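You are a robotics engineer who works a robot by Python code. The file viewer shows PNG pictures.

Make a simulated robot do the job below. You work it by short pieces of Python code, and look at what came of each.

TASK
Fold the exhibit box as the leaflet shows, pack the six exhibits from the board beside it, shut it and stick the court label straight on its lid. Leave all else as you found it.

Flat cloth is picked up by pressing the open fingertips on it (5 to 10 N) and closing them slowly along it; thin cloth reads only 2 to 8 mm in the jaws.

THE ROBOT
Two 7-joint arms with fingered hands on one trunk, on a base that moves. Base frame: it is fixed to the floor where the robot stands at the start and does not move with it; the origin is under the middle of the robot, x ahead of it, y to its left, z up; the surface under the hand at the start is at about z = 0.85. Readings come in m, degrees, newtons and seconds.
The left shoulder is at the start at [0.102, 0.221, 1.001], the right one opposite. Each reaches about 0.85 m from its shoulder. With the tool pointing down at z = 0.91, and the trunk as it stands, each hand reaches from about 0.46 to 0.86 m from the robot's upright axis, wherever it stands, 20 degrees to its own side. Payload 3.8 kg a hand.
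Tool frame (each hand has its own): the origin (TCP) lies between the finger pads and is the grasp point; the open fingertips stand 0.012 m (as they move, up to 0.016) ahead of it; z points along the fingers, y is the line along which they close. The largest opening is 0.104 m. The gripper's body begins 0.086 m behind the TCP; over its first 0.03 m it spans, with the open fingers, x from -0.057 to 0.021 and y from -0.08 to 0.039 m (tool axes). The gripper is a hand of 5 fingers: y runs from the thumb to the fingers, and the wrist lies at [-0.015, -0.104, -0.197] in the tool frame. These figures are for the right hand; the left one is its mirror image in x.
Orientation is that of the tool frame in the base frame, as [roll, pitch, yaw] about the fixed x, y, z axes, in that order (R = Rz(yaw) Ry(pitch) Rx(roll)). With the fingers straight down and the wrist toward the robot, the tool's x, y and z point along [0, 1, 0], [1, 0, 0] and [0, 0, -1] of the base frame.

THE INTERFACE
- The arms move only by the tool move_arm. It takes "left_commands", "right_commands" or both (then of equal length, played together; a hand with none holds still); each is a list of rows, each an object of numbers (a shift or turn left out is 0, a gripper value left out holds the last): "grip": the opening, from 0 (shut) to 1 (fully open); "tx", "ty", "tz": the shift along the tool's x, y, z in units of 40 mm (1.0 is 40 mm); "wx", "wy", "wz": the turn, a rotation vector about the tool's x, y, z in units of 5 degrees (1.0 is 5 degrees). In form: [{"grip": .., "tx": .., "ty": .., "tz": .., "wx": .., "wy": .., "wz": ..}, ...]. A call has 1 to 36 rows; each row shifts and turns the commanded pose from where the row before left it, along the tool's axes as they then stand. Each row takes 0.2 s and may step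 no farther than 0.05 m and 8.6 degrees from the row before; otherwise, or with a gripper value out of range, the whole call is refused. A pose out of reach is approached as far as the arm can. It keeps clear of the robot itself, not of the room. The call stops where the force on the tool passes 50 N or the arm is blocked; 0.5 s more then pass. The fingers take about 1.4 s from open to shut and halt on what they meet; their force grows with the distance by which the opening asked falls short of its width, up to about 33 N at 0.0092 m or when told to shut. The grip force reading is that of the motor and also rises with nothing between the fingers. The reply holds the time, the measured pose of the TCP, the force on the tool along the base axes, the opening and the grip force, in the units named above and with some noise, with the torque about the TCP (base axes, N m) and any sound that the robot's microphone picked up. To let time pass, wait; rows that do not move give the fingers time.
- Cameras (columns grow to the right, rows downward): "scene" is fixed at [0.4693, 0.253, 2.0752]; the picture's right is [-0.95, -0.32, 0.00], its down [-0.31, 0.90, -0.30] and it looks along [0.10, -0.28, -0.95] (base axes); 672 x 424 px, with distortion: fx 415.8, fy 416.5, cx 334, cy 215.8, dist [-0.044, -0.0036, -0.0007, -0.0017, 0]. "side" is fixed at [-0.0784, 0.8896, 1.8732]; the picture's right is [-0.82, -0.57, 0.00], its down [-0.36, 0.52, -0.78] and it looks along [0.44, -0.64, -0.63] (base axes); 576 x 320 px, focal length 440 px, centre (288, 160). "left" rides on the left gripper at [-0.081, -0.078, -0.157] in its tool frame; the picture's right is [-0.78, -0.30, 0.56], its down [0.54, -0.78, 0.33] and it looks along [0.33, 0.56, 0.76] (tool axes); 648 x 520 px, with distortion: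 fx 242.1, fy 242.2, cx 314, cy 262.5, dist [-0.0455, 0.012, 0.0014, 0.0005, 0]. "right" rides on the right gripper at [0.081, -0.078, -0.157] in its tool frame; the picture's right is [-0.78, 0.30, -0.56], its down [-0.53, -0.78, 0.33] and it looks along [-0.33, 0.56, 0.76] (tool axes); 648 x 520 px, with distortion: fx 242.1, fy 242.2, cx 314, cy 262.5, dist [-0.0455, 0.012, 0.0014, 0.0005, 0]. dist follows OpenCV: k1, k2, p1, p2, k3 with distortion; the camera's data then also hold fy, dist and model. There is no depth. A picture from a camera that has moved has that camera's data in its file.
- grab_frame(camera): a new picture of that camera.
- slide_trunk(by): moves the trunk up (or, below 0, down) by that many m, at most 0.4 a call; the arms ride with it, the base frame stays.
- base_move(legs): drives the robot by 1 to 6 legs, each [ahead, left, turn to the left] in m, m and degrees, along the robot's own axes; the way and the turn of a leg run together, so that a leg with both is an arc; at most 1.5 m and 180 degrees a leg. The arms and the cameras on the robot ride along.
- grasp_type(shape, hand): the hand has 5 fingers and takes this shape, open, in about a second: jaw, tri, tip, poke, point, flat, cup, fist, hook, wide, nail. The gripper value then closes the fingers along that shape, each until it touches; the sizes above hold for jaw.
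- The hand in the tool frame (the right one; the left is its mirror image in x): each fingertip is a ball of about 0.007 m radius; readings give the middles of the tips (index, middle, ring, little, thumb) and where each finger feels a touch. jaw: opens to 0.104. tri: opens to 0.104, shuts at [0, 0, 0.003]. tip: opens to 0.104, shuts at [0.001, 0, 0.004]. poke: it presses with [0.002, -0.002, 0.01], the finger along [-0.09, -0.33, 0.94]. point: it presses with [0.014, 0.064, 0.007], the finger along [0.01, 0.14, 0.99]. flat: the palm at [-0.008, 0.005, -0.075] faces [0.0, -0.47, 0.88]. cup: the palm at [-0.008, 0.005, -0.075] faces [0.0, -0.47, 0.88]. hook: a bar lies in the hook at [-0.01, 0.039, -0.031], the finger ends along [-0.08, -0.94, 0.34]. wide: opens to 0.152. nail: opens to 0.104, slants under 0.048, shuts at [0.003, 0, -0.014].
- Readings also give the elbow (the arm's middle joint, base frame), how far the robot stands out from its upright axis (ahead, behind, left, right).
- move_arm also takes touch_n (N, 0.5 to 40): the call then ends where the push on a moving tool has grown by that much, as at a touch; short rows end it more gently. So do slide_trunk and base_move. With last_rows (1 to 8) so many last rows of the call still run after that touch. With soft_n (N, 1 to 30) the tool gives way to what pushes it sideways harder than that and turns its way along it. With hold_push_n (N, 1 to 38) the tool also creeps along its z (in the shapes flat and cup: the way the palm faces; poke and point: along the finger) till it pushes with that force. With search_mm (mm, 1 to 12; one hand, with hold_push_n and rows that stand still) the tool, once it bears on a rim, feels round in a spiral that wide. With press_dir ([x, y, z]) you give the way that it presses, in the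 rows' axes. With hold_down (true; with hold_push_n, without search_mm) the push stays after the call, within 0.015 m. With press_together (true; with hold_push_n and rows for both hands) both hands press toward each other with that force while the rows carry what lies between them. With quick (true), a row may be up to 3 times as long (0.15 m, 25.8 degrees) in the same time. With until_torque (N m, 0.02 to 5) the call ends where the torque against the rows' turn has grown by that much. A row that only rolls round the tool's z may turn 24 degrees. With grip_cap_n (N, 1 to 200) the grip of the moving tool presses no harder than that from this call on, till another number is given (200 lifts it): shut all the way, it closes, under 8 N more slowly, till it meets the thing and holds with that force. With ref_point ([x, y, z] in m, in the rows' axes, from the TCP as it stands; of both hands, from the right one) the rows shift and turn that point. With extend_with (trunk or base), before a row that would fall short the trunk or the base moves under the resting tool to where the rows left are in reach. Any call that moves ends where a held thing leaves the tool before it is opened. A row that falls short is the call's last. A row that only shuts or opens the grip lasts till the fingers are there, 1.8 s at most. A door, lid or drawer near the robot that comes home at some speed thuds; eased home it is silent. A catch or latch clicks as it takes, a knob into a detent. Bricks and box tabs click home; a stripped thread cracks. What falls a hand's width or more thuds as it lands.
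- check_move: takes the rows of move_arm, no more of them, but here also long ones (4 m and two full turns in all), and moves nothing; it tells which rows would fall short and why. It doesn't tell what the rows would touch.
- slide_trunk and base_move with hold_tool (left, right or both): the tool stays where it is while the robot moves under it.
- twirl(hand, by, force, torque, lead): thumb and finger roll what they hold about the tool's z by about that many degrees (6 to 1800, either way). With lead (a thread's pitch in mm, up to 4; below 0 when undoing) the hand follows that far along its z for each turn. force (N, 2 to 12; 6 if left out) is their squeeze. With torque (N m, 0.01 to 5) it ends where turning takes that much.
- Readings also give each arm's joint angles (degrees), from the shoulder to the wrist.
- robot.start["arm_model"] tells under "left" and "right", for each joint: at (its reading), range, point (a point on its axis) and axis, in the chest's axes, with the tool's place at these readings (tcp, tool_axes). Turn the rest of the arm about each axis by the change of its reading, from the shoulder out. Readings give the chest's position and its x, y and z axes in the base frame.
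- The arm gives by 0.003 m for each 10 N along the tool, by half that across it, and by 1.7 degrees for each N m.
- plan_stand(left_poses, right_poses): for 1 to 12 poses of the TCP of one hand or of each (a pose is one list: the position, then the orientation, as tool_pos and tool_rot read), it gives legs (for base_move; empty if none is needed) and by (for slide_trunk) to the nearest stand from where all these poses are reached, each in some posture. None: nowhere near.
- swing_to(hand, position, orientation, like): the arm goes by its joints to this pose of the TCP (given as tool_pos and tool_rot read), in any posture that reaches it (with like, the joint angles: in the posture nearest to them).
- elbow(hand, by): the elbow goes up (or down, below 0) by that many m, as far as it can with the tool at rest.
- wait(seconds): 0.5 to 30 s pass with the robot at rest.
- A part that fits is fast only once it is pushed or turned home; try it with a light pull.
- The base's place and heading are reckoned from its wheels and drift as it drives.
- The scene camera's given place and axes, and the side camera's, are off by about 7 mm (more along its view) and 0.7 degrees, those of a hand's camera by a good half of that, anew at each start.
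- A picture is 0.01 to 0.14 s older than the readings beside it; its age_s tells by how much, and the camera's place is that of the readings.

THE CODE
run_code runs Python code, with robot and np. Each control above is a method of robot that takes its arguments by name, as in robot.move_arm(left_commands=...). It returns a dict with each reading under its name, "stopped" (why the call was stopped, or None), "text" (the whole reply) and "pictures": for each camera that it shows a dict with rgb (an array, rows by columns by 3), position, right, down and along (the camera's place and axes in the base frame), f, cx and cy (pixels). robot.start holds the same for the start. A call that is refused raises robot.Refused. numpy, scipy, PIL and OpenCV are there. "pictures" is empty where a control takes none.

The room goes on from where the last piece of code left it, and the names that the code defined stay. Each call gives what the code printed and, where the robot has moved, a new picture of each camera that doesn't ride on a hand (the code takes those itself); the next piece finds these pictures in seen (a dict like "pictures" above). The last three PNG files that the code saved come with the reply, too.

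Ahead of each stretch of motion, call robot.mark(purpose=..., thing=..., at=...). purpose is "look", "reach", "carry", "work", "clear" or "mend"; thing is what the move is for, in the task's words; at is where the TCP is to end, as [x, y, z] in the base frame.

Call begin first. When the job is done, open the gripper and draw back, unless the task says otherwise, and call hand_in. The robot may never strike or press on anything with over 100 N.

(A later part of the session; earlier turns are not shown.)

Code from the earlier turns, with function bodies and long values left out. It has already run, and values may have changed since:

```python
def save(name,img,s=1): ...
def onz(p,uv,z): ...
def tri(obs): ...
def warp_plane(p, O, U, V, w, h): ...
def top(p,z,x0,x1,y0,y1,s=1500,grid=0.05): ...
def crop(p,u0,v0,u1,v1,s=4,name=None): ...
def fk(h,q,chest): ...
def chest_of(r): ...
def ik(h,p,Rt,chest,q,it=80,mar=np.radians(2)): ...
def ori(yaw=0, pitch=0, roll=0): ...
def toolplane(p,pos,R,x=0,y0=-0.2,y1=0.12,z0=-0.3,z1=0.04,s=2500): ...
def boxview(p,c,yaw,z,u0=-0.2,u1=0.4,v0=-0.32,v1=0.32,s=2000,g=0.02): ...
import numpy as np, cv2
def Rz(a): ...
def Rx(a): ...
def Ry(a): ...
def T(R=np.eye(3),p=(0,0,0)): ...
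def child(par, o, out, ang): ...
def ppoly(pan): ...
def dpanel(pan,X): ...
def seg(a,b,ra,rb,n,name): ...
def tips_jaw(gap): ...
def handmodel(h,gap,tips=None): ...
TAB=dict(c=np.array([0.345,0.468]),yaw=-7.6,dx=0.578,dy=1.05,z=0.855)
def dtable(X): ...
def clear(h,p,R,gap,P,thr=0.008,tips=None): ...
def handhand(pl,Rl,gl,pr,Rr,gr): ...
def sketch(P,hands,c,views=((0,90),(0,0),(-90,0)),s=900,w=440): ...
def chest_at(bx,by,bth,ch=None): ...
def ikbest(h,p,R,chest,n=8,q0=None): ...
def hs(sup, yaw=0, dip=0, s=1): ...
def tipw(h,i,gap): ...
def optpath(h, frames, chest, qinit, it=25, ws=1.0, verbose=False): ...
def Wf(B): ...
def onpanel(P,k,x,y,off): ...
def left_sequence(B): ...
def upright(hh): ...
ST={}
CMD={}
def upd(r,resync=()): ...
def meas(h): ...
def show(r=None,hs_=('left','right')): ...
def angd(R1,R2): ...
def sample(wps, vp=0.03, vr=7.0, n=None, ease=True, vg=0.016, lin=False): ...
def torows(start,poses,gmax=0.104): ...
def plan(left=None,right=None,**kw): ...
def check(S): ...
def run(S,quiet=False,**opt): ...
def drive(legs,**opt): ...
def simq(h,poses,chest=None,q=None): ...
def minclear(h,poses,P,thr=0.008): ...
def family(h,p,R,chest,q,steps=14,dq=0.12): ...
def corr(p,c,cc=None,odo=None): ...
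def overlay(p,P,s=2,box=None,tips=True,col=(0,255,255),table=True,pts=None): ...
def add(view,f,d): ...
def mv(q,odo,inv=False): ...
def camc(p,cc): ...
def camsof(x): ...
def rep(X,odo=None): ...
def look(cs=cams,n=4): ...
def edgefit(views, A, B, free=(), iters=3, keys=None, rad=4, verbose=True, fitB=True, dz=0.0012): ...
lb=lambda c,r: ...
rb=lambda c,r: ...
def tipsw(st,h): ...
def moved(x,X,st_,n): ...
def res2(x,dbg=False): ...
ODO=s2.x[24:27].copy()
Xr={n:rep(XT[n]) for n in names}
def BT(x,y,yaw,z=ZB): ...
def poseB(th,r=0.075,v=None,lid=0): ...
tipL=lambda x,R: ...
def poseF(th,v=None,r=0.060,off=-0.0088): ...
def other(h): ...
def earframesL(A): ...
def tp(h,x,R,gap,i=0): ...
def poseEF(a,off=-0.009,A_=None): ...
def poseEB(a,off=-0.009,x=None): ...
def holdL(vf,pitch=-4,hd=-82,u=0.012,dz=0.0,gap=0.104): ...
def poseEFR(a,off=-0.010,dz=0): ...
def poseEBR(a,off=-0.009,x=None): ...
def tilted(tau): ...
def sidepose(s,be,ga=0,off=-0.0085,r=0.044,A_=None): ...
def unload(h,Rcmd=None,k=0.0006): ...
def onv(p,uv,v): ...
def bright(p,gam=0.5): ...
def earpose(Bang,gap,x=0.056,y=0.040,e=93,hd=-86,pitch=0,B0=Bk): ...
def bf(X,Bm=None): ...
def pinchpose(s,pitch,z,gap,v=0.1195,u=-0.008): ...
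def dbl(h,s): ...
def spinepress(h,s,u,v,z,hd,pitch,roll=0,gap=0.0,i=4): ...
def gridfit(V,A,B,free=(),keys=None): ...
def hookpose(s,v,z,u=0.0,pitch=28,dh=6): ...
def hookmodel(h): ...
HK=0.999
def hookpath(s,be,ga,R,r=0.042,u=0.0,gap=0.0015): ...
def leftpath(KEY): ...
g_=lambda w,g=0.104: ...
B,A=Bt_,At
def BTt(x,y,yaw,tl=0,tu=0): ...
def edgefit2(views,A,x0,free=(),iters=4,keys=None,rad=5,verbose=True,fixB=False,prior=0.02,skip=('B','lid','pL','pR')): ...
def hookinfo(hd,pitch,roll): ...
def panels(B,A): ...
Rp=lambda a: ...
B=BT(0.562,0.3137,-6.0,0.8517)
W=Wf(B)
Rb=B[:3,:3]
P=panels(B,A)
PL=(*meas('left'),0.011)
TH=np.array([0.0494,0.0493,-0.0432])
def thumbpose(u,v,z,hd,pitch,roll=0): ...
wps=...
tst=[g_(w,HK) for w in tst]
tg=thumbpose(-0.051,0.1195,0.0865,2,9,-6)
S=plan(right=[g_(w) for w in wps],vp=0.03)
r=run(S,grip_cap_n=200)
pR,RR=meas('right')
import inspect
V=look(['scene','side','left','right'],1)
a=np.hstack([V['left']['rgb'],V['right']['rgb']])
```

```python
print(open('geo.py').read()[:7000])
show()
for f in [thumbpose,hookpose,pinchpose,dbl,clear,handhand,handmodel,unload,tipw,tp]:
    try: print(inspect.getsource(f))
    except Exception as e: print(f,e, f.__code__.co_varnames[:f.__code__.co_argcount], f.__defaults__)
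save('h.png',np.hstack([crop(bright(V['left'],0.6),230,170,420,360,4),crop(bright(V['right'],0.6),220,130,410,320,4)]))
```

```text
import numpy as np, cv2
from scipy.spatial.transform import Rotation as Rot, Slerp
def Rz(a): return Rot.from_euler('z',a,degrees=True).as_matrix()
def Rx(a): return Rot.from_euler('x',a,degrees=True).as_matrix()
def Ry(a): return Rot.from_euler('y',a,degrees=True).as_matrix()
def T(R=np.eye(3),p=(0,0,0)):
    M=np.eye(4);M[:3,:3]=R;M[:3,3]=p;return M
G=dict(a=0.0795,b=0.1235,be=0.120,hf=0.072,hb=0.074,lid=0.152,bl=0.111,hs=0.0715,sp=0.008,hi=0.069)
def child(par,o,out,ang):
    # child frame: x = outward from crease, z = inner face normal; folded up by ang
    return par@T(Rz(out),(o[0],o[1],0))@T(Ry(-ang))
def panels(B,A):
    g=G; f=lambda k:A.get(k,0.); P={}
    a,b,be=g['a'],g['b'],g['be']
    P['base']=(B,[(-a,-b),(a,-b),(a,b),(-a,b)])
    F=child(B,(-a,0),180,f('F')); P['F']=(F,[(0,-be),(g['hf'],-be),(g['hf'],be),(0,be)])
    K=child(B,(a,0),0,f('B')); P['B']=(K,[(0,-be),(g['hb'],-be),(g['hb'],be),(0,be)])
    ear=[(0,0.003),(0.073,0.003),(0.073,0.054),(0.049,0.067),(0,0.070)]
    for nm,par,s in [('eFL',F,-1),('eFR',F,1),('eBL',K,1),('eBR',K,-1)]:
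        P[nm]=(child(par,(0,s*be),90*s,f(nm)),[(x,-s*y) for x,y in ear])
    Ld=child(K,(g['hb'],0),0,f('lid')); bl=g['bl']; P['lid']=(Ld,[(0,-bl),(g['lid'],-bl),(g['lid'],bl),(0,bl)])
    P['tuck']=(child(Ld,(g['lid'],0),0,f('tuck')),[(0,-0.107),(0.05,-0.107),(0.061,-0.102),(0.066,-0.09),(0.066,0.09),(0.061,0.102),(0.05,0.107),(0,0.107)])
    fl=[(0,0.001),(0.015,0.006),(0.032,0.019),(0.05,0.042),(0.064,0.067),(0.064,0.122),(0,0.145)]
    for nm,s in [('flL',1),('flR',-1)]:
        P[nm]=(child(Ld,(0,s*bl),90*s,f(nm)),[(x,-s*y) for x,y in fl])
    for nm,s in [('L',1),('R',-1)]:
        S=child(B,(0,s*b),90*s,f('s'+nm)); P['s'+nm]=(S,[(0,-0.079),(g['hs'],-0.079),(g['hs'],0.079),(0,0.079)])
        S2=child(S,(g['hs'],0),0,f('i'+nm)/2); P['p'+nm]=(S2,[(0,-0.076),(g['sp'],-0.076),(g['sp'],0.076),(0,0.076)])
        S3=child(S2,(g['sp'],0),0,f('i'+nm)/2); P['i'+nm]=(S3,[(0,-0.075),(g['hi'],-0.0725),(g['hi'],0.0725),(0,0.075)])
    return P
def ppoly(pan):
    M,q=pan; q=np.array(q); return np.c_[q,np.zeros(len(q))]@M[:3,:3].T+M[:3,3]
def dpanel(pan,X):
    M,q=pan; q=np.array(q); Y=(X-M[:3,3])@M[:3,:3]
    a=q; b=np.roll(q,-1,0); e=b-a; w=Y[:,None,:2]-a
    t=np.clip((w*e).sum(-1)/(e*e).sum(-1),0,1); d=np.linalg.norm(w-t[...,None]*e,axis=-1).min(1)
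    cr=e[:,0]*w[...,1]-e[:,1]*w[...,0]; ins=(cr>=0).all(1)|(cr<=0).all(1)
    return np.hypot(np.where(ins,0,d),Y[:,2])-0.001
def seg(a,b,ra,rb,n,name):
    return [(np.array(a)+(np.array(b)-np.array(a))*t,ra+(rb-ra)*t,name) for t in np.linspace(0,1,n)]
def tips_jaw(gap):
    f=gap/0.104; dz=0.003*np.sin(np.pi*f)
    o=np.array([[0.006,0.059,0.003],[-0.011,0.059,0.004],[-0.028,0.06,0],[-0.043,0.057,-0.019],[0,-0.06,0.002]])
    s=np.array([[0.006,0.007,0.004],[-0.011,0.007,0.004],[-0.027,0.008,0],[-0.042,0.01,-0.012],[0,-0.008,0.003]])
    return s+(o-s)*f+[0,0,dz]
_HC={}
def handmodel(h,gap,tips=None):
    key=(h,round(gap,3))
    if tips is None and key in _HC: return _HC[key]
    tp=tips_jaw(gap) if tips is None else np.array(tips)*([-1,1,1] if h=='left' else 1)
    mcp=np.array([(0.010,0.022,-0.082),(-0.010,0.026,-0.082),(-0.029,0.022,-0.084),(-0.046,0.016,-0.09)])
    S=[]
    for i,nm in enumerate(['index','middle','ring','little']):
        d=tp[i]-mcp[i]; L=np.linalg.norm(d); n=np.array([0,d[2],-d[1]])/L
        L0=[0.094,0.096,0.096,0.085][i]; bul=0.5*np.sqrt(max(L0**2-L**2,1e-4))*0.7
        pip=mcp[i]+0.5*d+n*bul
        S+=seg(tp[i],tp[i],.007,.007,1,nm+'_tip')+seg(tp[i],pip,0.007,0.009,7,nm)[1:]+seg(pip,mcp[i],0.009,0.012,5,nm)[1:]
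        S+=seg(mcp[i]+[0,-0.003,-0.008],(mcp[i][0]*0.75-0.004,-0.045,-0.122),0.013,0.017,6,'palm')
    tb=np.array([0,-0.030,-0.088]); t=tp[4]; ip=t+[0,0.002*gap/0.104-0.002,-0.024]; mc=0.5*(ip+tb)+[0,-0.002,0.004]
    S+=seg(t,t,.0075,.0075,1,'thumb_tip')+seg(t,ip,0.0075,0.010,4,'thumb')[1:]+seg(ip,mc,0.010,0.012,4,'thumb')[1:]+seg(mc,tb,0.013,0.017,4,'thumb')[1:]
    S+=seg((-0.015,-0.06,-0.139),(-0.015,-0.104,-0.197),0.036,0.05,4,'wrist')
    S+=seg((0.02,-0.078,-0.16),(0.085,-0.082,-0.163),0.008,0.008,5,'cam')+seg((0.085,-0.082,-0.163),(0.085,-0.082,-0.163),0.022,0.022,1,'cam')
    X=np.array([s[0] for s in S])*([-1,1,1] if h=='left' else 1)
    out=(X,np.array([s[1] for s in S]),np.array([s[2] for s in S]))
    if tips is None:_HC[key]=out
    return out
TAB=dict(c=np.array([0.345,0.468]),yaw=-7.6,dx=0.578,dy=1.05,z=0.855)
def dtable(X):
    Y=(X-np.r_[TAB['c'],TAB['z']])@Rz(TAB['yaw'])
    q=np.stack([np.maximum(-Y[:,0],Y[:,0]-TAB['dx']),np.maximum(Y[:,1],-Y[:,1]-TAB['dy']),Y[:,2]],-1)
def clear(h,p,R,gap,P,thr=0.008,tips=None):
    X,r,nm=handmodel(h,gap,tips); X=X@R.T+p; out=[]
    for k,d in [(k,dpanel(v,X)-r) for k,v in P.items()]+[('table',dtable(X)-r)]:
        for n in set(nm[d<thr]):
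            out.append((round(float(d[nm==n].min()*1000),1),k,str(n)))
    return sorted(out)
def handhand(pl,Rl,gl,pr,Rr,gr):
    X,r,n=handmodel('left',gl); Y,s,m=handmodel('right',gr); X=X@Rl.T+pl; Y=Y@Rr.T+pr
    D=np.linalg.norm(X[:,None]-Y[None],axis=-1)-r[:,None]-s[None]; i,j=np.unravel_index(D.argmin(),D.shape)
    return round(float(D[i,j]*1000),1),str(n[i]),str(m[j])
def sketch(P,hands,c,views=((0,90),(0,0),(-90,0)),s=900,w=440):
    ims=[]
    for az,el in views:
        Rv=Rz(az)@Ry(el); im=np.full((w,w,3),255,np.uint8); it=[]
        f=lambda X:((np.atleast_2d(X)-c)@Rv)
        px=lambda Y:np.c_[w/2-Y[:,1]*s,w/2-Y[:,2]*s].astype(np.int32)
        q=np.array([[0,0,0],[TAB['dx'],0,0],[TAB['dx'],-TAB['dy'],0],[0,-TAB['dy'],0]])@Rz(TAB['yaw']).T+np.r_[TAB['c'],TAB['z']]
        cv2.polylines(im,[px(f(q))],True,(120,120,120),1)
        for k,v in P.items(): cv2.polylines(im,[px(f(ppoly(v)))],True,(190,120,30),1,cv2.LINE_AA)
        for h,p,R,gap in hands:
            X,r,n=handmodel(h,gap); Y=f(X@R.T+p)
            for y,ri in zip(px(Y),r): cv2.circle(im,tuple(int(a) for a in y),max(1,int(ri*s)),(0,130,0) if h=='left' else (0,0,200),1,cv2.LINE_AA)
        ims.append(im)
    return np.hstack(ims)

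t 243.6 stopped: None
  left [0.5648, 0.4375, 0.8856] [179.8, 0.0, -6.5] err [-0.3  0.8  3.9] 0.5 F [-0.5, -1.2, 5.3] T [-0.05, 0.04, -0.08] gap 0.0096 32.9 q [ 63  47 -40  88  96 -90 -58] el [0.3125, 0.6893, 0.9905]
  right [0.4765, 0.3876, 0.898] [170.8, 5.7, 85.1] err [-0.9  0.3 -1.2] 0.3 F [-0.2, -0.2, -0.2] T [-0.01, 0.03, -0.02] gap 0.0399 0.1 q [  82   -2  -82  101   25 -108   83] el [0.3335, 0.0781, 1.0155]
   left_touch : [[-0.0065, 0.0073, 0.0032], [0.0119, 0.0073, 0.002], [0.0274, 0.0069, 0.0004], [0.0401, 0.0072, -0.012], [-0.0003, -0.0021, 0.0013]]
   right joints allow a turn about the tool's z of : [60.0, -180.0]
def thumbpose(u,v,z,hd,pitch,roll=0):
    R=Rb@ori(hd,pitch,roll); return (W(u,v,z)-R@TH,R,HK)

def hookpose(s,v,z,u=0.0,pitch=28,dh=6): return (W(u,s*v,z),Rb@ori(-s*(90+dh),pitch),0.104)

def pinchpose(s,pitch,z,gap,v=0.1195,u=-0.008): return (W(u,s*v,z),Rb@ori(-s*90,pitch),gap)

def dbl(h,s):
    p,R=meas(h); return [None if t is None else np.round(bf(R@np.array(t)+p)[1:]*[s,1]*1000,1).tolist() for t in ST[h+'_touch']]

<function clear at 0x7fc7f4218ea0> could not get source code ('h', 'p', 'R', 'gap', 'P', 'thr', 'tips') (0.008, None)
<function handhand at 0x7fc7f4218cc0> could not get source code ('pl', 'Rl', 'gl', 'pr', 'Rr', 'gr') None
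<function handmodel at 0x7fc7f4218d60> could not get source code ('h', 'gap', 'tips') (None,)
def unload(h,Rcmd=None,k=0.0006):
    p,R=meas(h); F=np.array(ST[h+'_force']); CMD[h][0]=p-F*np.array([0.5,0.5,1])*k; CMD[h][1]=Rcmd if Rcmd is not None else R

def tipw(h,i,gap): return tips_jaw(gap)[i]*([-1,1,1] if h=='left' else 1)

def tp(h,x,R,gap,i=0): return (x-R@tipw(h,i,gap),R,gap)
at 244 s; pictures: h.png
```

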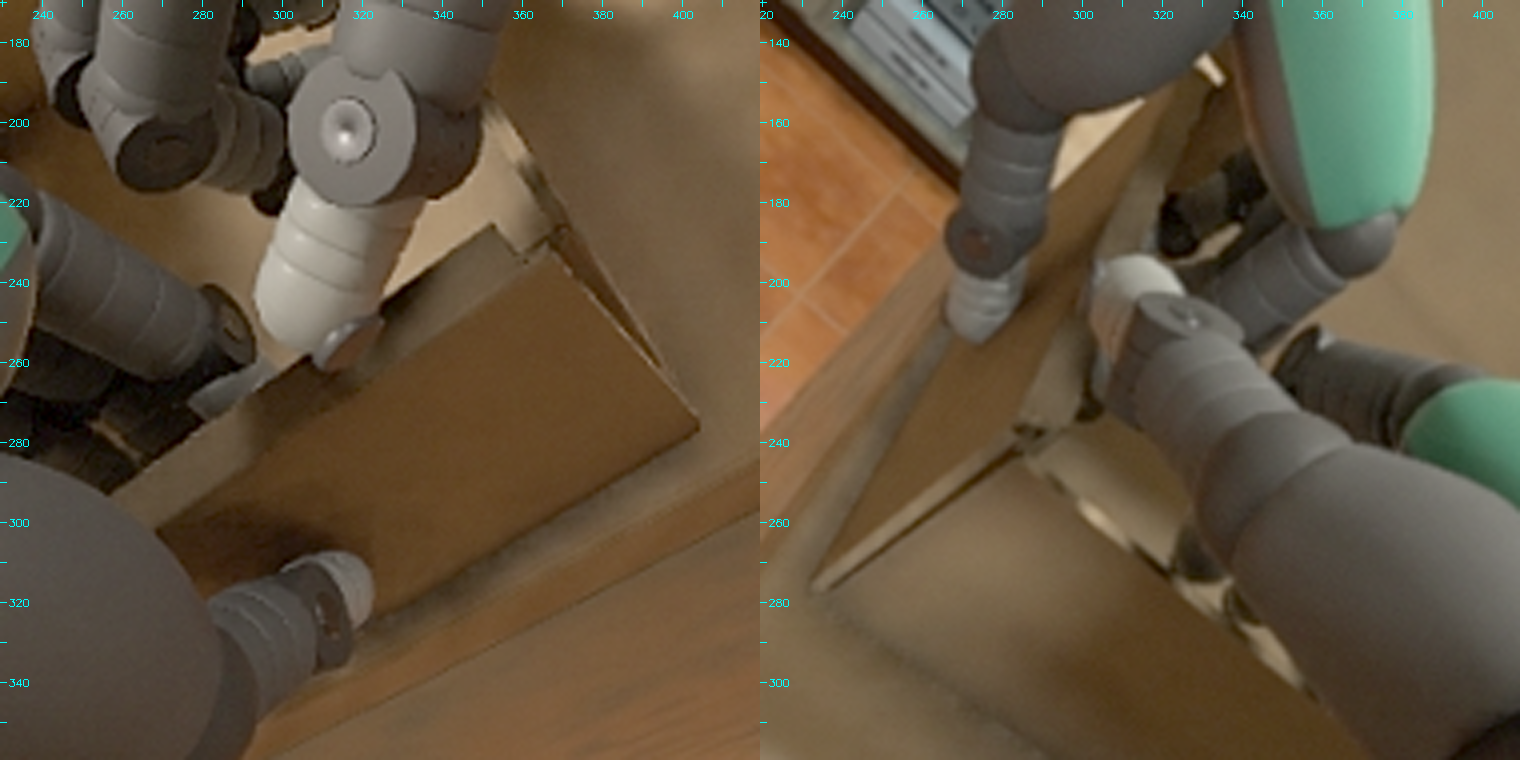

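```python
pR,RR=CMD['right'][0].copy(),CMD['right'][1].copy()
tips=np.array(ST['right_fingertips']); p_,R_=meas('right')
print('tips',np.round(bf(tips@R_.T+p_)*1000,1) if np.abs(tips).max()<0.2 else np.round(bf(tips)*1000,1))
tg1=pR+Rb@np.array([0,-0.0015,-0.011])
robot.mark(purpose='work',thing='exhibit box left side wall (press the tabs home)',at=[float(x) for x in tg1+[0,0,-0.012]])
S=plan(right=[(tg1,RR,0.104)],vp=0.004)
r=run(S)
print(dbl('right',1) if 'right_touch' in ST else None)
show(hs_=('left',))
```

```text
tips [[-62.9  75.6  67.4]
 [-57.6  57.   63.2]
 [-64.6  38.8  70.4]
 [-76.   21.   84.8]
 [-53.4 120.   89.2]]
t 245.1 stopped: None
  right [0.478, 0.3866, 0.8918] [170.4, 6.2, 85.1] err [0.8 0.7 3.6] 0.6 F [-1.0, -1.3, 9.8] T [-0.26, -0.16, 0.03] gap 0.0398 0.0 q [  85   -2  -84  101   28 -107   85] el [0.3372, 0.0754, 1.024]
   left_touch : [[-0.0069, 0.0068, 0.0032], [0.011, 0.0074, 0.0019], [0.0277, 0.007, -0.0002], [0.0403, 0.0073, -0.0114], [-0.0012, -0.0018, 0.0007]]
   right_touch : [None, None, None, [-0.0464, 0.0171, -0.0254], [0.049, 0.0479, -0.0346]]
   right joints allow a turn about the tool's z of : [60.0, -180.0]
[None, None, None, [20.9, 72.8], [117.8, 76.7]]
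t 245.1 stopped: None
  left [0.5649, 0.4373, 0.8857] [179.8, -0.1, -6.3] err [-0.2  0.6  4. ] 0.3 F [3.1, -0.8, 4.9] T [-0.07, 0.01, -0.02] gap 0.0089 32.9 q [ 63  47 -40  88  96 -90 -58] el [0.3125, 0.6893, 0.9905]
   left_touch : [[-0.0069, 0.0068, 0.0032], [0.011, 0.0074, 0.0019], [0.0277, 0.007, -0.0002], [0.0403, 0.0073, -0.0114], [-0.0012, -0.0018, 0.0007]]
   right_touch : [None, None, None, [-0.0464, 0.0171, -0.0254], [0.049, 0.0479, -0.0346]]
   right joints allow a turn about the tool's z of : [60.0, -180.0]
at 245 s; pictures: scene, side
```

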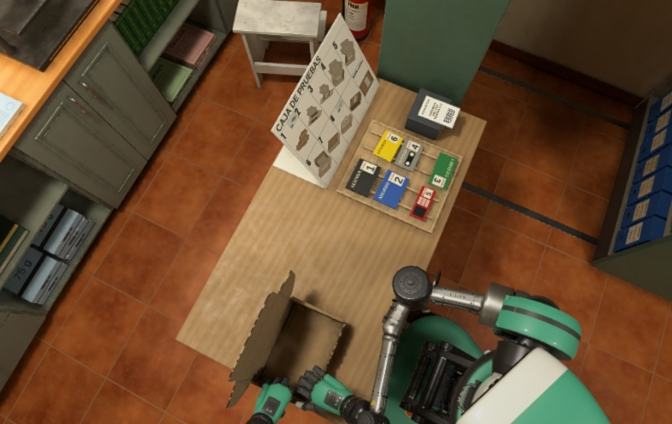

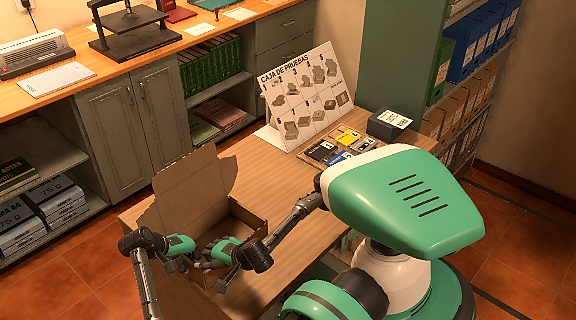

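```python
pL,RL=meas('left'); p_,R_=meas('right')
th=p_+R_@TH
print(bf(th))
P=panels(B,A)
for dyaw,droll,dp in [(0,0,0),(5,0,0),(8,0,0),(5,-2,0),(5,2,0),(4,-3,0),(0,-4,0),(5,0,-4),(5,0,4)]:
    R2=Rb@Rz(dyaw)@Rx(droll)@Ry(dp)@Rb.T@R_
    p2=th+[0,0,-0.005]-R2@TH
    print(dyaw,droll,dp,handhand(pL,RL,0.0089,p2,R2,HK),[c for c in clear('right',p2,R2,HK,P,0.006)][:5],simq('right',[(p2,R2,0)])[0][:3])
```

```text
[-0.05081057  0.1191043   0.08528433]
0 0 0 (9.8, 'index', 'index1') [(-3.9, 'iL', 'thumb'), (-3.9, 'pL', 'thumb'), (0.8, 'sL', 'thumb'), (1.9, 'eFL', 'thumb'), (2.8, 'F', 'little3')] (array([  84,   -2,  -85,  100,   27, -106,   85]), np.float64(0.0), np.float64(0.0))
5 0 0 (6.7, 'index', 'index1') [(-3.9, 'iL', 'thumb'), (-3.9, 'pL', 'thumb'), (0.8, 'sL', 'thumb'), (1.9, 'eFL', 'thumb')] (array([  85,    1,  -85,  103,   28, -102,   81]), np.float64(0.0), np.float64(0.0))
8 0 0 (4.8, 'index', 'index1') [(-3.9, 'iL', 'thumb'), (-3.9, 'pL', 'thumb'), (0.8, 'sL', 'thumb'), (1.9, 'eFL', 'thumb')] (array([ 85,   3, -85, 104,  28, -99,  79]), np.float64(0.0), np.float64(0.0))
5 -2 0 (6.4, 'index', 'index1') [(-3.9, 'iL', 'thumb'), (-3.9, 'pL', 'thumb'), (0.8, 'sL', 'thumb'), (1.9, 'eFL', 'thumb')] (array([  85,    0,  -85,  102,   28, -103,   80]), np.float64(0.0), np.float64(0.0))
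5 2 0 (7.1, 'index', 'index1') [(-3.9, 'iL', 'thumb'), (-3.9, 'pL', 'thumb'), (0.8, 'sL', 'thumb'), (1.9, 'eFL', 'thumb')] (array([  84,    2,  -85,  104,   27, -100,   82]), np.float64(0.0), np.float64(0.0))
4 -3 0 (6.9, 'index', 'index1') [(-3.9, 'iL', 'thumb'), (-3.9, 'pL', 'thumb'), (0.8, 'sL', 'thumb'), (1.9, 'eFL', 'thumb')] (array([  86,   -1,  -85,  101,   28, -104,   80]), np.float64(0.0), np.float64(0.0))
0 -4 0 (9.2, 'index', 'index1') [(-3.9, 'iL', 'thumb'), (-3.9, 'pL', 'thumb'), (0.8, 'sL', 'thumb'), (1.9, 'eFL', 'thumb'), (3.8, 'F', 'little3')] (array([  86,   -4,  -85,   98,   28, -108,   83]), np.float64(0.0), np.float64(0.0))
5 0 -4 (7.3, 'index', 'index1') [(-3.9, 'iL', 'thumb'), (-3.9, 'pL', 'thumb'), (0.8, 'sL', 'thumb'), (1.9, 'eFL', 'thumb'), (4.9, 'F', 'thumb')] (array([  85,    2,  -87,  104,   24, -101,   84]), np.float64(0.0), np.float64(0.0))
5 0 4 (6.2, 'index', 'index1') [(-3.9, 'iL', 'thumb'), (-3.9, 'pL', 'thumb'), (0.8, 'sL', 'thumb'), (1.9, 'eFL', 'thumb')] (array([  84,    1,  -82,  101,   31, -102,   79]), np.float64(0.0), np.float64(0.0))
at 245 s; pictures: none, as the robot has not moved
```

```python
pc,Rc=CMD['right'][0].copy(),CMD['right'][1].copy()
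thc=pc+Rc@TH
R2=Rb@Rz(5)@Rx(-2)@Ry(-2)@Rb.T@Rc
S=plan(right=[(thc+[0,0,-0.002]-R2@TH,R2,0.104)],vp=0.004,vr=2.5)
r=run(S)
print(dbl('right',1))
if 'heard' not in r:
    S=plan(left=[(CMD['left'][0],CMD['left'][1],0.002)],right=[(thc+[0,0,-0.013]-R2@TH,R2,0.104)],vp=0.0025)
    for i in range(len(S['left'])): S['left'][i]=(S['left'][i][0],S['left'][i][1],0.0)
    r=run(S,grip_cap_n=5)
    print(dbl('right',1),dbl('left',1))
```

```text
t 246.4 stopped: None
  right [0.4822, 0.3816, 0.8883] [168.3, 7.2, 90.1] err [-1.1  1.2  1.6] 1.1 F [-0.6, 1.0, 6.8] T [0.29, -0.27, 0.07] gap 0.0399 0.0 q [  85    1  -86  104   26 -103   82] el [0.3389, 0.0629, 1.0272]
   left_touch : [[-0.0074, 0.0067, 0.003], [0.0116, 0.0065, 0.0018], [0.0269, 0.007, 0.0005], [0.04, 0.0073, -0.0127], [-0.0011, -0.0022, 0.0005]]
   right_touch : [None, None, None, None, [0.0483, 0.0474, -0.038]]
   right joints allow a turn about the tool's z of : [60.0, -180.0]
[None, None, None, None, [116.8, 77.0]]
t 248.1 stopped: None
  left [0.5642, 0.4361, 0.8848] [180.0, -0.3, -6.4] err [-0.9 -0.6  3.1] 0.5 F [1.4, -2.8, 1.3] T [0.01, -0.03, 0.01] gap 0.0133 5.8 q [ 63  47 -40  88  96 -90 -58] el [0.3127, 0.6835, 0.9958]
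  right [0.4835, 0.3833, 0.8832] [167.1, 6.0, 90.1] err [0.2 2.9 7.5] 2.7 F [-1.6, 1.5, 15.9] T [0.85, -0.71, 0.13] gap 0.0399 0.0 q [  84    2  -87  104   24 -102   83] el [0.3402, 0.0598, 1.0237]
   left_touch : [[-0.0065, 0.0067, 0.0027], None, [0.0269, 0.0066, -0.0001], [0.0421, 0.0058, -0.0111], [-0.0017, -0.0035, 0.0016]]
   right_touch : [None, None, None, None, [0.051, 0.0517, -0.0365]]
   left joints allow a turn about the tool's z of : [120.0, -210.0]
   right joints allow a turn about the tool's z of : [60.0, -180.0]
[None, None, None, None, [120.8, 73.0]] [[115.3, 30.4], None, [115.2, 33.3], [115.9, 44.4], [125.5, 31.5]]
at 248 s; pictures: scene, side
```

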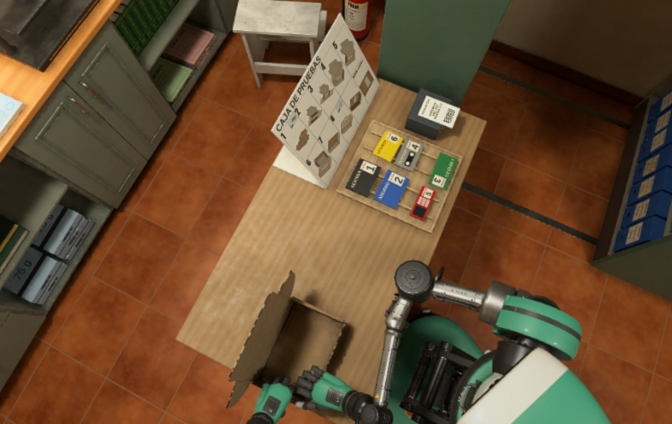

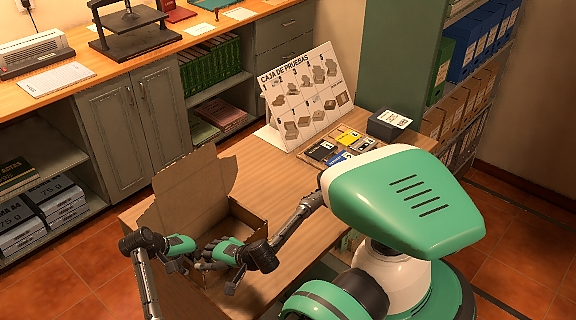

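```python
V=look(['left','right'],2)
save('h.png',np.hstack([crop(bright(V['left'],0.6),230,170,420,360,4),crop(bright(V['right'],0.6),220,130,410,320,4)]))
p_,R_=meas('right'); print(np.round(bf(np.array(ST['right_fingertips'])@R_.T+p_)*1000,1))
p_,R_=meas('left'); print(np.round(bf(np.array(ST['left_fingertips'])@R_.T+p_)*1000,1))
```

```text
Traceback (most recent call last):
  File "code138", line 1, in <module>
    V=look(['left','right'],2)
  File "code20", line 6, in look
    return {c:corr(grab(c,n),c) for c in cs}
              ~~~~^^^^^^^^^^^^^
  File "code17", line 8, in corr
    M=ortho(Rc(p)); q=adj(p,np.r_[M.T@cc[:3],M.T@cc[3:]])
            ~~^^^
TypeError: 'numpy.ndarray' object is not callable
at 248 s; pictures: none, as the robot has not moved
```

```python
def Rc(p): return np.array([p['right'],p['down'],p['along']],float)
V=look(['left','right'],2)
save('h.png',np.hstack([crop(bright(V['left'],0.6),230,170,420,360,4),crop(bright(V['right'],0.6),220,130,410,320,4)]))
p_,R_=meas('right'); print(np.round(bf(np.array(ST['right_fingertips'])@R_.T+p_)*1000,1))
p_,R_=meas('left'); print(np.round(bf(np.array(ST['left_fingertips'])@R_.T+p_)*1000,1))
P=panels(B,A)
Vb={c:dict(V[c],rgb=bright(V[c],0.6)['rgb']) for c in V}
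save('o.png',np.hstack([overlay(Vb['left'],{k:P[k] for k in ('sL','pL','F')},4,(230,170,420,360)),overlay(Vb['right'],{k:P[k] for k in ('sL','pL','F')},4,(220,130,410,320))]))
```

```text
[[-58.1  74.7  54.4]
 [-50.8  56.7  50.7]
 [-56.5  37.9  57.5]
 [-66.9  19.8  70. ]
 [-52.5 117.7  81. ]]
[[-17.1 110.3  29.7]
 [  0.6 107.9  30.3]
 [ 16.2 109.6  32.6]
 [ 31.4 109.9  45.2]
 [-12.1 131.2  30.5]]
at 248 s; pictures: h.png, o.png
```

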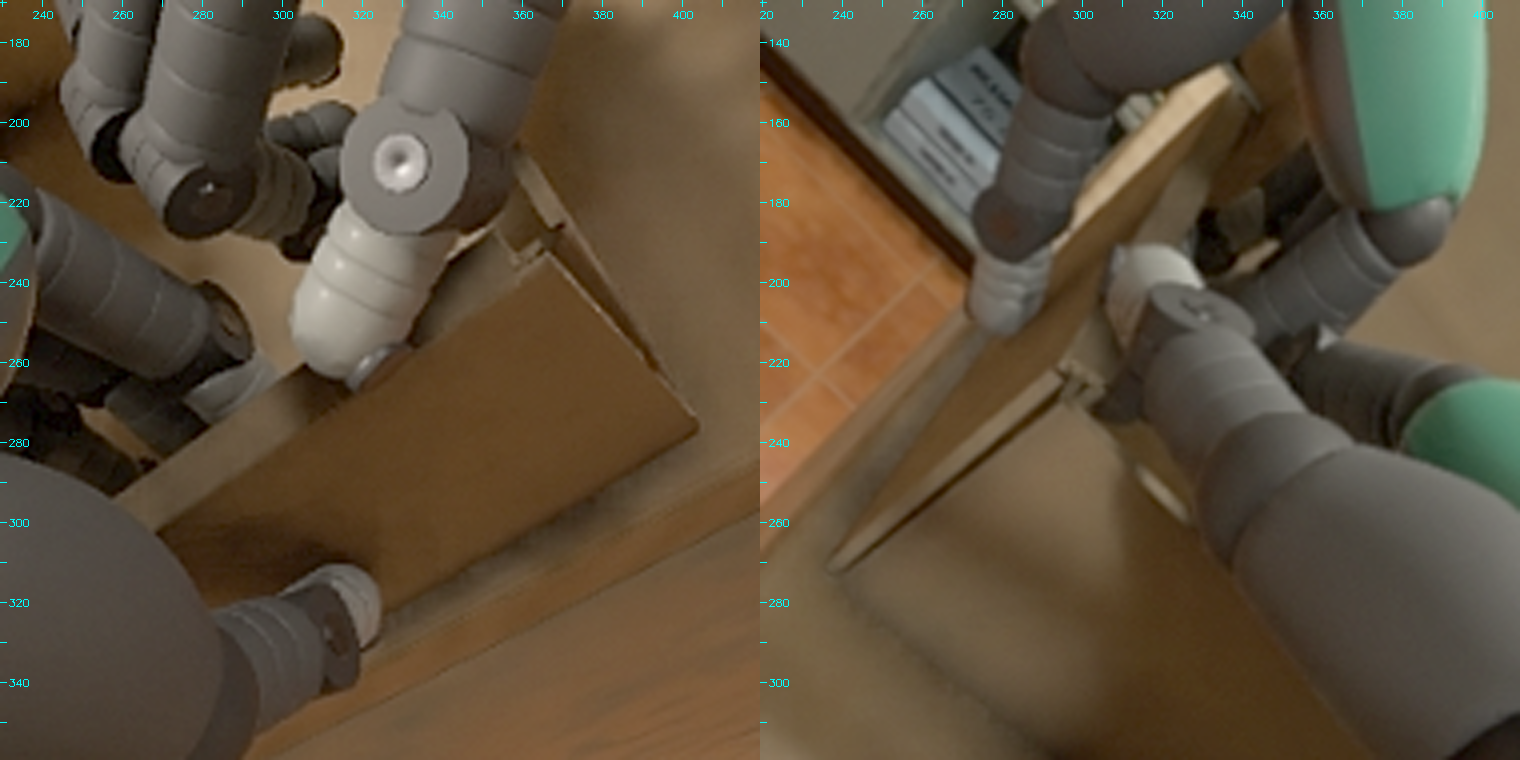

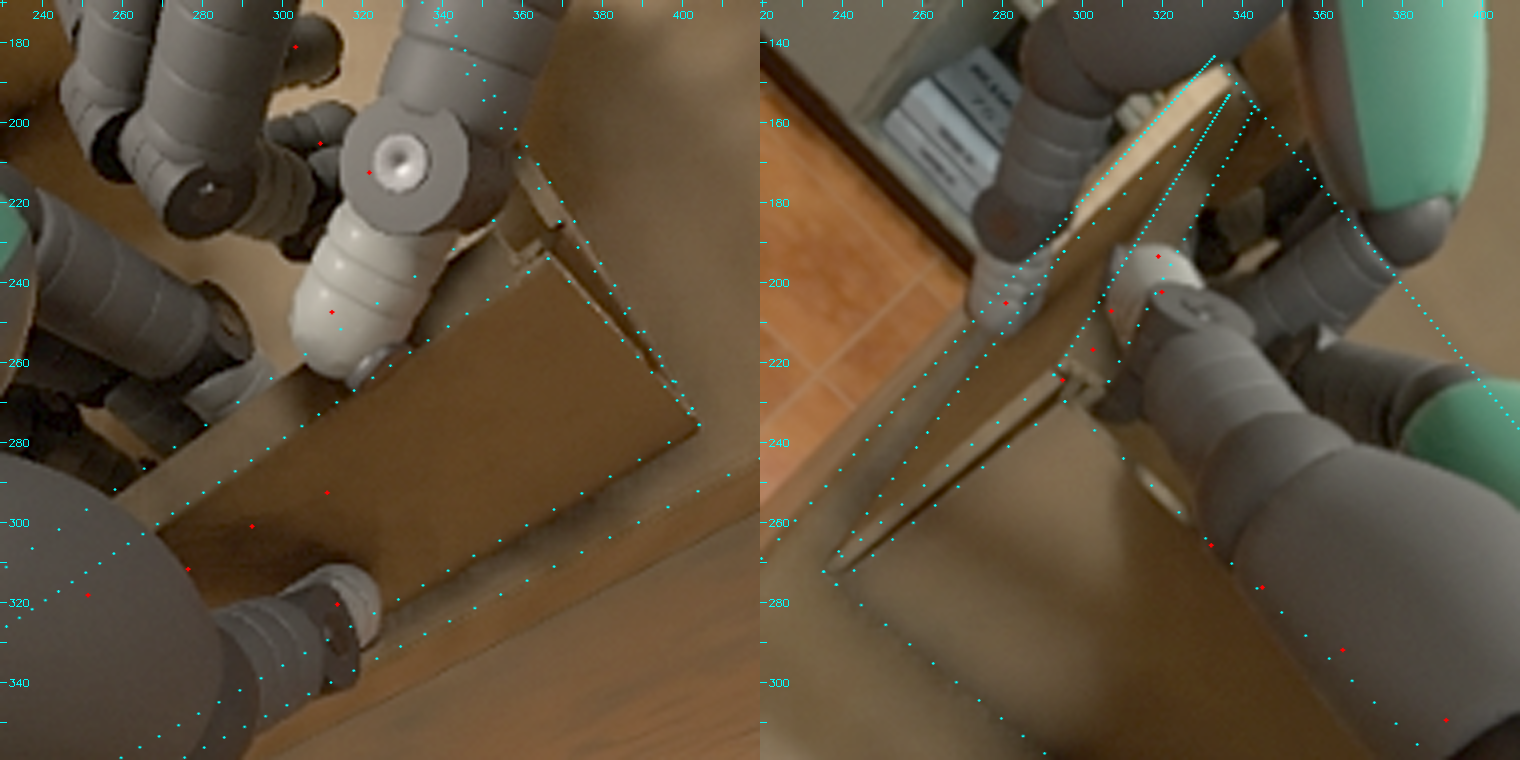

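```python
rows=[dict(grip=0.0)]*4
r=robot.move_arm(left_commands=rows,grip_cap_n=200)
CMD['left'][2]=0.0
ST.clear(); upd(r); show(r)
print(dbl('right',1),dbl('left',1))
```

```text
t 249.2 stopped: None
  left [0.5643, 0.4363, 0.8851] [180.0, 0.0, -6.6] err [-0.8 -0.4  3.4] 0.5 F [1.7, -1.7, 2.3] T [-0.07, 0.01, -0.18] gap 0.0077 33.2 q [ 63  47 -40  88  96 -90 -59] el [0.3127, 0.6835, 0.9958]
  right [0.4838, 0.3836, 0.8833] [166.9, 5.8, 89.9] err [0.5 3.2 7.6] 3.0 F [-0.5, 0.3, 18.5] T [0.99, -0.72, 0.07] gap 0.0399 0.1 q [  84    2  -87  104   24 -102   83] el [0.3402, 0.0598, 1.0237]
   left_mean force : [1.56, -1.91, 2.33]
   left_touch : [[-0.005, 0.0068, 0.0031], [0.0115, 0.0071, 0.0025], [0.0285, 0.007, -0.0002], [0.0425, 0.007, -0.0119], [-0.0001, -0.0021, 0.0012]]
   right_mean force : [-1.12, 0.91, 17.45]
   right_touch : [None, None, None, None, [0.0513, 0.0498, -0.0358]]
   left joints allow a turn about the tool's z of : [120.0, -210.0]
[None, None, None, None, [120.9, 72.3]] [[115.4, 30.3], [114.9, 30.9], [114.9, 33.6], [114.7, 45.3], [124.3, 32.2]]
at 249 s; pictures: scene, side
```

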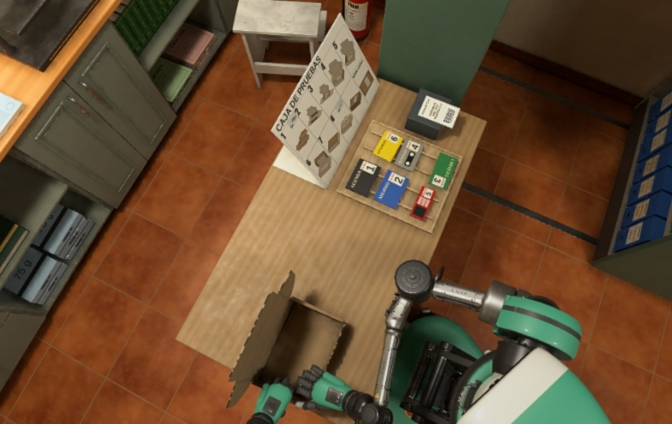

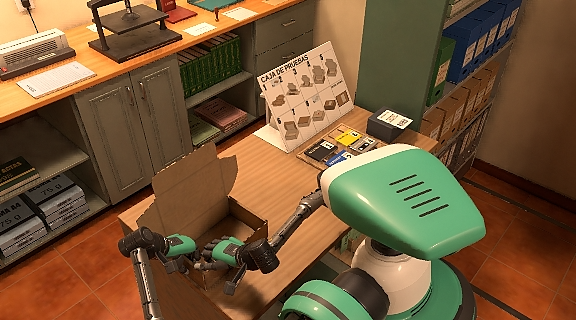

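```python
pc,Rcm=CMD['right'][0].copy(),CMD['right'][1].copy()
S=plan(left=[(CMD['left'][0],CMD['left'][1],0.0)],right=[(pc+Rb@np.array([0,-0.001,-0.009]),Rcm,0.104)],vp=0.002)
r=run(S,grip_cap_n=4)
print(dbl('right',1),dbl('left',1))
p_,R_=meas('right'); print(np.round(bf(np.array(ST['right_fingertips'])@R_.T+p_)*1000,1))
```

```text
t 251.1 stopped: None
  left [0.5643, 0.4377, 0.8837] [180.0, -0.2, -6.4] err [-0.8  1.   2. ] 0.4 F [1.6, -1.5, 2.4] T [-0.03, -0.05, -0.01] gap 0.0101 3.7 q [ 63  47 -40  88  96 -90 -59] el [0.3127, 0.6835, 0.9958]
  right [0.4834, 0.3817, 0.879] [166.5, 5.1, 89.9] err [ 0.2  2.3 12.3] 3.8 F [-1.0, 0.2, 22.3] T [1.25, -0.91, 0.07] gap 0.0399 0.0 q [  84    2  -88  105   23 -100   84] el [0.334, 0.0566, 1.0238]
   left_touch : [[-0.0055, 0.0061, 0.0038], None, [0.0286, 0.0058, 0.0006], None, [0.0, -0.0034, 0.0015]]
   right_touch : [None, None, None, None, [0.0518, 0.05, -0.0422]]
   left joints allow a turn about the tool's z of : [120.0, -210.0]
   right joints allow a turn about the tool's z of : [60.0, -180.0]
   heard : click, click
[None, None, None, None, [119.4, 75.2]] [[117.5, 28.2], None, [117.6, 31.5], None, [127.0, 30.5]]
[[-58.2  72.7  50.6]
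 [-50.9  54.7  46.7]
 [-56.7  35.8  53.2]
 [-67.3  17.5  65.2]
 [-52.6 118.6  80.2]]
at 251 s; pictures: scene, side
```

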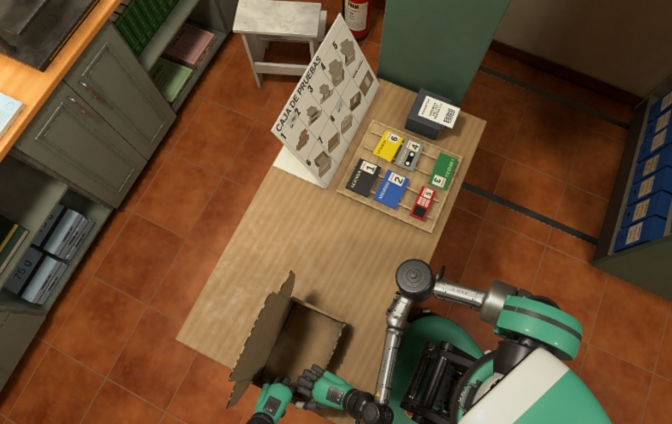

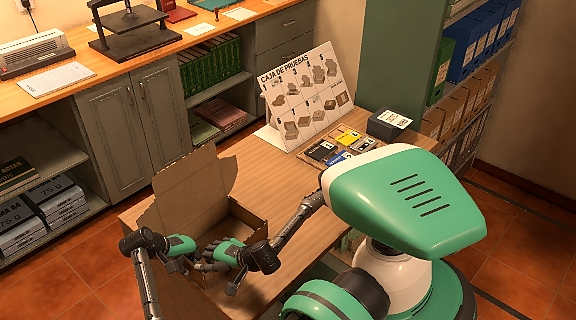

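```python
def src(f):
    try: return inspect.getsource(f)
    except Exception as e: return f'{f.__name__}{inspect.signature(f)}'
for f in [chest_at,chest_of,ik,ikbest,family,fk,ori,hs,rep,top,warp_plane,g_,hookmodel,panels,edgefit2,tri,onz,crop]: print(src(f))
print(ST['stands out'],ST['chest position'],ST['chest axes'],ST['robot x, y, heading'],ODO)
print({k:np.round(v,3).tolist() for k,v in Xr.items()})
print(TAB)
```

```text
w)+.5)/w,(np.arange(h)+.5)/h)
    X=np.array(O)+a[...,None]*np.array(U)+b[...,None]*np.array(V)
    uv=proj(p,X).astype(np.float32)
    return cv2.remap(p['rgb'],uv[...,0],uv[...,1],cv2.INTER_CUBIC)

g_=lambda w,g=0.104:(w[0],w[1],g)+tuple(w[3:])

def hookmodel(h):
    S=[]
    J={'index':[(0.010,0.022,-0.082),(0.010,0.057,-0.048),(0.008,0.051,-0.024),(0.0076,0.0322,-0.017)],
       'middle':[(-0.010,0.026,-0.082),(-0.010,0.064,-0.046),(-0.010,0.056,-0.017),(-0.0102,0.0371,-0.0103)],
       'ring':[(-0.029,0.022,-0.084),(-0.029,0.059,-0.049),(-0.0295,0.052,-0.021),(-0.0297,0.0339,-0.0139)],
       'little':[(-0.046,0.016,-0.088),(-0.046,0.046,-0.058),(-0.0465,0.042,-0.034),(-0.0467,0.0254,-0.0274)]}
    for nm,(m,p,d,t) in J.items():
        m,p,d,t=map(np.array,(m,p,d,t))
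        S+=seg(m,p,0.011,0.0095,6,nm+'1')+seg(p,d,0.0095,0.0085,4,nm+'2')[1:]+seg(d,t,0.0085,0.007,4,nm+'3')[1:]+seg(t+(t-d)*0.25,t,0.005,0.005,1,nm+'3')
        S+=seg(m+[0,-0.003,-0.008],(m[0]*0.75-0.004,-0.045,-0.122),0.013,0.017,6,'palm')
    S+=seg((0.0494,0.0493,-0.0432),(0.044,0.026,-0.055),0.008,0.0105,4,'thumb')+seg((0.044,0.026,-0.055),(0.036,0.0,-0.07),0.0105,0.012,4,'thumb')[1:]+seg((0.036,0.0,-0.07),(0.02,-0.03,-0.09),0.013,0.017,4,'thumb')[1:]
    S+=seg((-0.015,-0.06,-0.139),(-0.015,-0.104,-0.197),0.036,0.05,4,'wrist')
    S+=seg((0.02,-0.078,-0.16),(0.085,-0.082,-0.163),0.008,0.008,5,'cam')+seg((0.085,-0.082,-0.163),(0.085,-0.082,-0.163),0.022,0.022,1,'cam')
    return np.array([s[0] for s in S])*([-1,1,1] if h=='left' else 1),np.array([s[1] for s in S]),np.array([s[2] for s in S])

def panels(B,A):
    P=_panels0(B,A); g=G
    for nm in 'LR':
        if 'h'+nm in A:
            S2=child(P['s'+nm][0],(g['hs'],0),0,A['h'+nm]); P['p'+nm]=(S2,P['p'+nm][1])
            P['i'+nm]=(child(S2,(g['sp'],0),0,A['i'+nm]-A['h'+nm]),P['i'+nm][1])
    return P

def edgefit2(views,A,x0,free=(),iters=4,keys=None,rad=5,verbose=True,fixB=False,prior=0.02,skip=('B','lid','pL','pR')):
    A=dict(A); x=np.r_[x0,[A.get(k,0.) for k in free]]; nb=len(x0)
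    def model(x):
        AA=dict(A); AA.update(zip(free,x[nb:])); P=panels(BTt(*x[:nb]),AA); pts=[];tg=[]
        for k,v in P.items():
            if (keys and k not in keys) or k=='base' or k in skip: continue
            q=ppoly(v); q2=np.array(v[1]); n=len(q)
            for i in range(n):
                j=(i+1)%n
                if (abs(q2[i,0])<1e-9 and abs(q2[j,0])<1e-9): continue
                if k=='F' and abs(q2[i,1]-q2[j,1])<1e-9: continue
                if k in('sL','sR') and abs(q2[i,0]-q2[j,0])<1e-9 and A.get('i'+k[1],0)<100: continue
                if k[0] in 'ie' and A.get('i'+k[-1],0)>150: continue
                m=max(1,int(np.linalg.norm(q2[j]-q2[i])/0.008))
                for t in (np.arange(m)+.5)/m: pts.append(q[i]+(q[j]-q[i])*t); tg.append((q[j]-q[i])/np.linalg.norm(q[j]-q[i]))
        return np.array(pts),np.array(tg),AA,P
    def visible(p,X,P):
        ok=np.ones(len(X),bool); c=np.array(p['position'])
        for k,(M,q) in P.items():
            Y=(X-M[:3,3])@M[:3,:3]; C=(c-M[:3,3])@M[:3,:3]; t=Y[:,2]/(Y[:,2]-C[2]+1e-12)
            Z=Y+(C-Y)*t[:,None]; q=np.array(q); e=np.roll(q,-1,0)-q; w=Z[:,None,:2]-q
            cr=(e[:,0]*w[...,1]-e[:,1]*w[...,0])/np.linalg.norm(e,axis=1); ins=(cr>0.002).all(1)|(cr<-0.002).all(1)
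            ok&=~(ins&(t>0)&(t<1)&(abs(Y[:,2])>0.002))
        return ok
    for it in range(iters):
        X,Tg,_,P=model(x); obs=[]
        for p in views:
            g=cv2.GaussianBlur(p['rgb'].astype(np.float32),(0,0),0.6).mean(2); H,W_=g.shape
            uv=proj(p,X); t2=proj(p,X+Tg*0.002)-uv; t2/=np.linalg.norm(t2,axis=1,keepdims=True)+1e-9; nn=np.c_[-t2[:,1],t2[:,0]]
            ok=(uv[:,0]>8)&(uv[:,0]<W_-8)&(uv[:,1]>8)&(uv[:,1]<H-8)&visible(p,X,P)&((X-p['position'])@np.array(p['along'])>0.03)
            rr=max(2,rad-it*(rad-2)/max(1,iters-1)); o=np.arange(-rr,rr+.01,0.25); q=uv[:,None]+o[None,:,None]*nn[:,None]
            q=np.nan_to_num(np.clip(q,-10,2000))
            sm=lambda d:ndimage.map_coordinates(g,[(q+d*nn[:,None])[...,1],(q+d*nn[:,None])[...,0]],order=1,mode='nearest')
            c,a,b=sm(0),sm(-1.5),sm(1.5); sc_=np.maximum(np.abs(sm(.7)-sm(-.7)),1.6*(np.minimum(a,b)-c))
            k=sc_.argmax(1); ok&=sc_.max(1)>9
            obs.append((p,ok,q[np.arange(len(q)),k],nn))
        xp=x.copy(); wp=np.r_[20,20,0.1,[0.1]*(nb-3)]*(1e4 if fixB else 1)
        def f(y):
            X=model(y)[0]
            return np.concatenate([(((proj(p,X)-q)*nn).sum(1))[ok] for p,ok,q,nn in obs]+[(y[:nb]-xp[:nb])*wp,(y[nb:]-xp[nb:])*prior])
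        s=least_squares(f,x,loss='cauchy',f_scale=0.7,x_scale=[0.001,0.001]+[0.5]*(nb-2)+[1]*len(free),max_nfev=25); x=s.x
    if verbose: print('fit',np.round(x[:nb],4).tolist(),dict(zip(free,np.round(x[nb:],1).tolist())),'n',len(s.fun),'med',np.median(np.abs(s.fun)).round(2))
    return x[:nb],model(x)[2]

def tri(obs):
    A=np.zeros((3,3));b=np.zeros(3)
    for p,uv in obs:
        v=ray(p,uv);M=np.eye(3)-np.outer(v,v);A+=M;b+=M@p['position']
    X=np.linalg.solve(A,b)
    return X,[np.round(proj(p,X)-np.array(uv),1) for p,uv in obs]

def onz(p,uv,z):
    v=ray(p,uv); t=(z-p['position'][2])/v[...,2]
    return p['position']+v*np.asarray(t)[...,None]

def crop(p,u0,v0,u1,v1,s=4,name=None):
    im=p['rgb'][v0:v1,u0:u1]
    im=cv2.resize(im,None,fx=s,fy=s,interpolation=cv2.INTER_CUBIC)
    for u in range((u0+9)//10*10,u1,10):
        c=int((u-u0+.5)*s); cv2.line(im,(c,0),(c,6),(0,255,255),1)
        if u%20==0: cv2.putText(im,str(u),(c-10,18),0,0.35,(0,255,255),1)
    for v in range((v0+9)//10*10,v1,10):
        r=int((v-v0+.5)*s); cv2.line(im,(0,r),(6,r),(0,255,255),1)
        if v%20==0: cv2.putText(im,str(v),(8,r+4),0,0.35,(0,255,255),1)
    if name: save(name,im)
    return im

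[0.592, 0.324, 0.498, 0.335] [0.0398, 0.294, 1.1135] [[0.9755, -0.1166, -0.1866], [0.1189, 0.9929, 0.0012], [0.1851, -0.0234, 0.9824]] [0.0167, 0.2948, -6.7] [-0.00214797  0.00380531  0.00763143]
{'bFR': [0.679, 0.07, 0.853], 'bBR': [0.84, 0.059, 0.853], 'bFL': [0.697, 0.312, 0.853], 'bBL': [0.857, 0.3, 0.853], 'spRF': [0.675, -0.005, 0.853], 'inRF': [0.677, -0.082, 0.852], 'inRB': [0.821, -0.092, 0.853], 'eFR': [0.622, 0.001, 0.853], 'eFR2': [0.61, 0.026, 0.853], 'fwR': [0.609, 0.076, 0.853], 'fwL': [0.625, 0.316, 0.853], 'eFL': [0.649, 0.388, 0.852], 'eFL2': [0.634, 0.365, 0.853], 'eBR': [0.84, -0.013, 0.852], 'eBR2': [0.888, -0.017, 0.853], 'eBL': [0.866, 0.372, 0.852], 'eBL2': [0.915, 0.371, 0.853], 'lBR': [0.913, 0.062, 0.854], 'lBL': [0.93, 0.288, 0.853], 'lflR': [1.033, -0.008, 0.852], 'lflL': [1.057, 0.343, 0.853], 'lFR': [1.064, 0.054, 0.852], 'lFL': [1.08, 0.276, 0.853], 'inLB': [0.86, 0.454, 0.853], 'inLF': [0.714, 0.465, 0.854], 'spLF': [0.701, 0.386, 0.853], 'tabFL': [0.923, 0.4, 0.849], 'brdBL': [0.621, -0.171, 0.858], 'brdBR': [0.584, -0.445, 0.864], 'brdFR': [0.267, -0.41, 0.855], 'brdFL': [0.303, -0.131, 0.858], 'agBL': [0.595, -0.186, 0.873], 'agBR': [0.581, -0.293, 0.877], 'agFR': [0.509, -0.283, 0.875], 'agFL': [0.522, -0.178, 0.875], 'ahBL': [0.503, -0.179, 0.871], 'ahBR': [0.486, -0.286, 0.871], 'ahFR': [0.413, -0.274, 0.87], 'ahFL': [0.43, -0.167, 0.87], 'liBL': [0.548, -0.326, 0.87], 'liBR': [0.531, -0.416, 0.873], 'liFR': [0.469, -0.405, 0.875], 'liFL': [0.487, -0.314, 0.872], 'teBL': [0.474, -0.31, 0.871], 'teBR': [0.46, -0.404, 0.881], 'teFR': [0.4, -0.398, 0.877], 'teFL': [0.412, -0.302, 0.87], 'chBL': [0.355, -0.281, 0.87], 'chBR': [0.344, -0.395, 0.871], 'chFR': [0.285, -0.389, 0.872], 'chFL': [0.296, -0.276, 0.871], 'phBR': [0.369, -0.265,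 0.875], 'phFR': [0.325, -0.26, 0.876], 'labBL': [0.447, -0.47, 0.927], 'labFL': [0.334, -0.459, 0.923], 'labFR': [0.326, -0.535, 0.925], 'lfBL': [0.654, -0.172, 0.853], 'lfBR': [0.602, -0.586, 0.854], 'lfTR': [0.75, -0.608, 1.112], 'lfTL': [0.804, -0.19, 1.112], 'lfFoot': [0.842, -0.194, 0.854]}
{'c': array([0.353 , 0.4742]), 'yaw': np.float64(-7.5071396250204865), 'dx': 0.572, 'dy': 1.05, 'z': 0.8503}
at 251 s; pictures: none, as the robot has not moved
```

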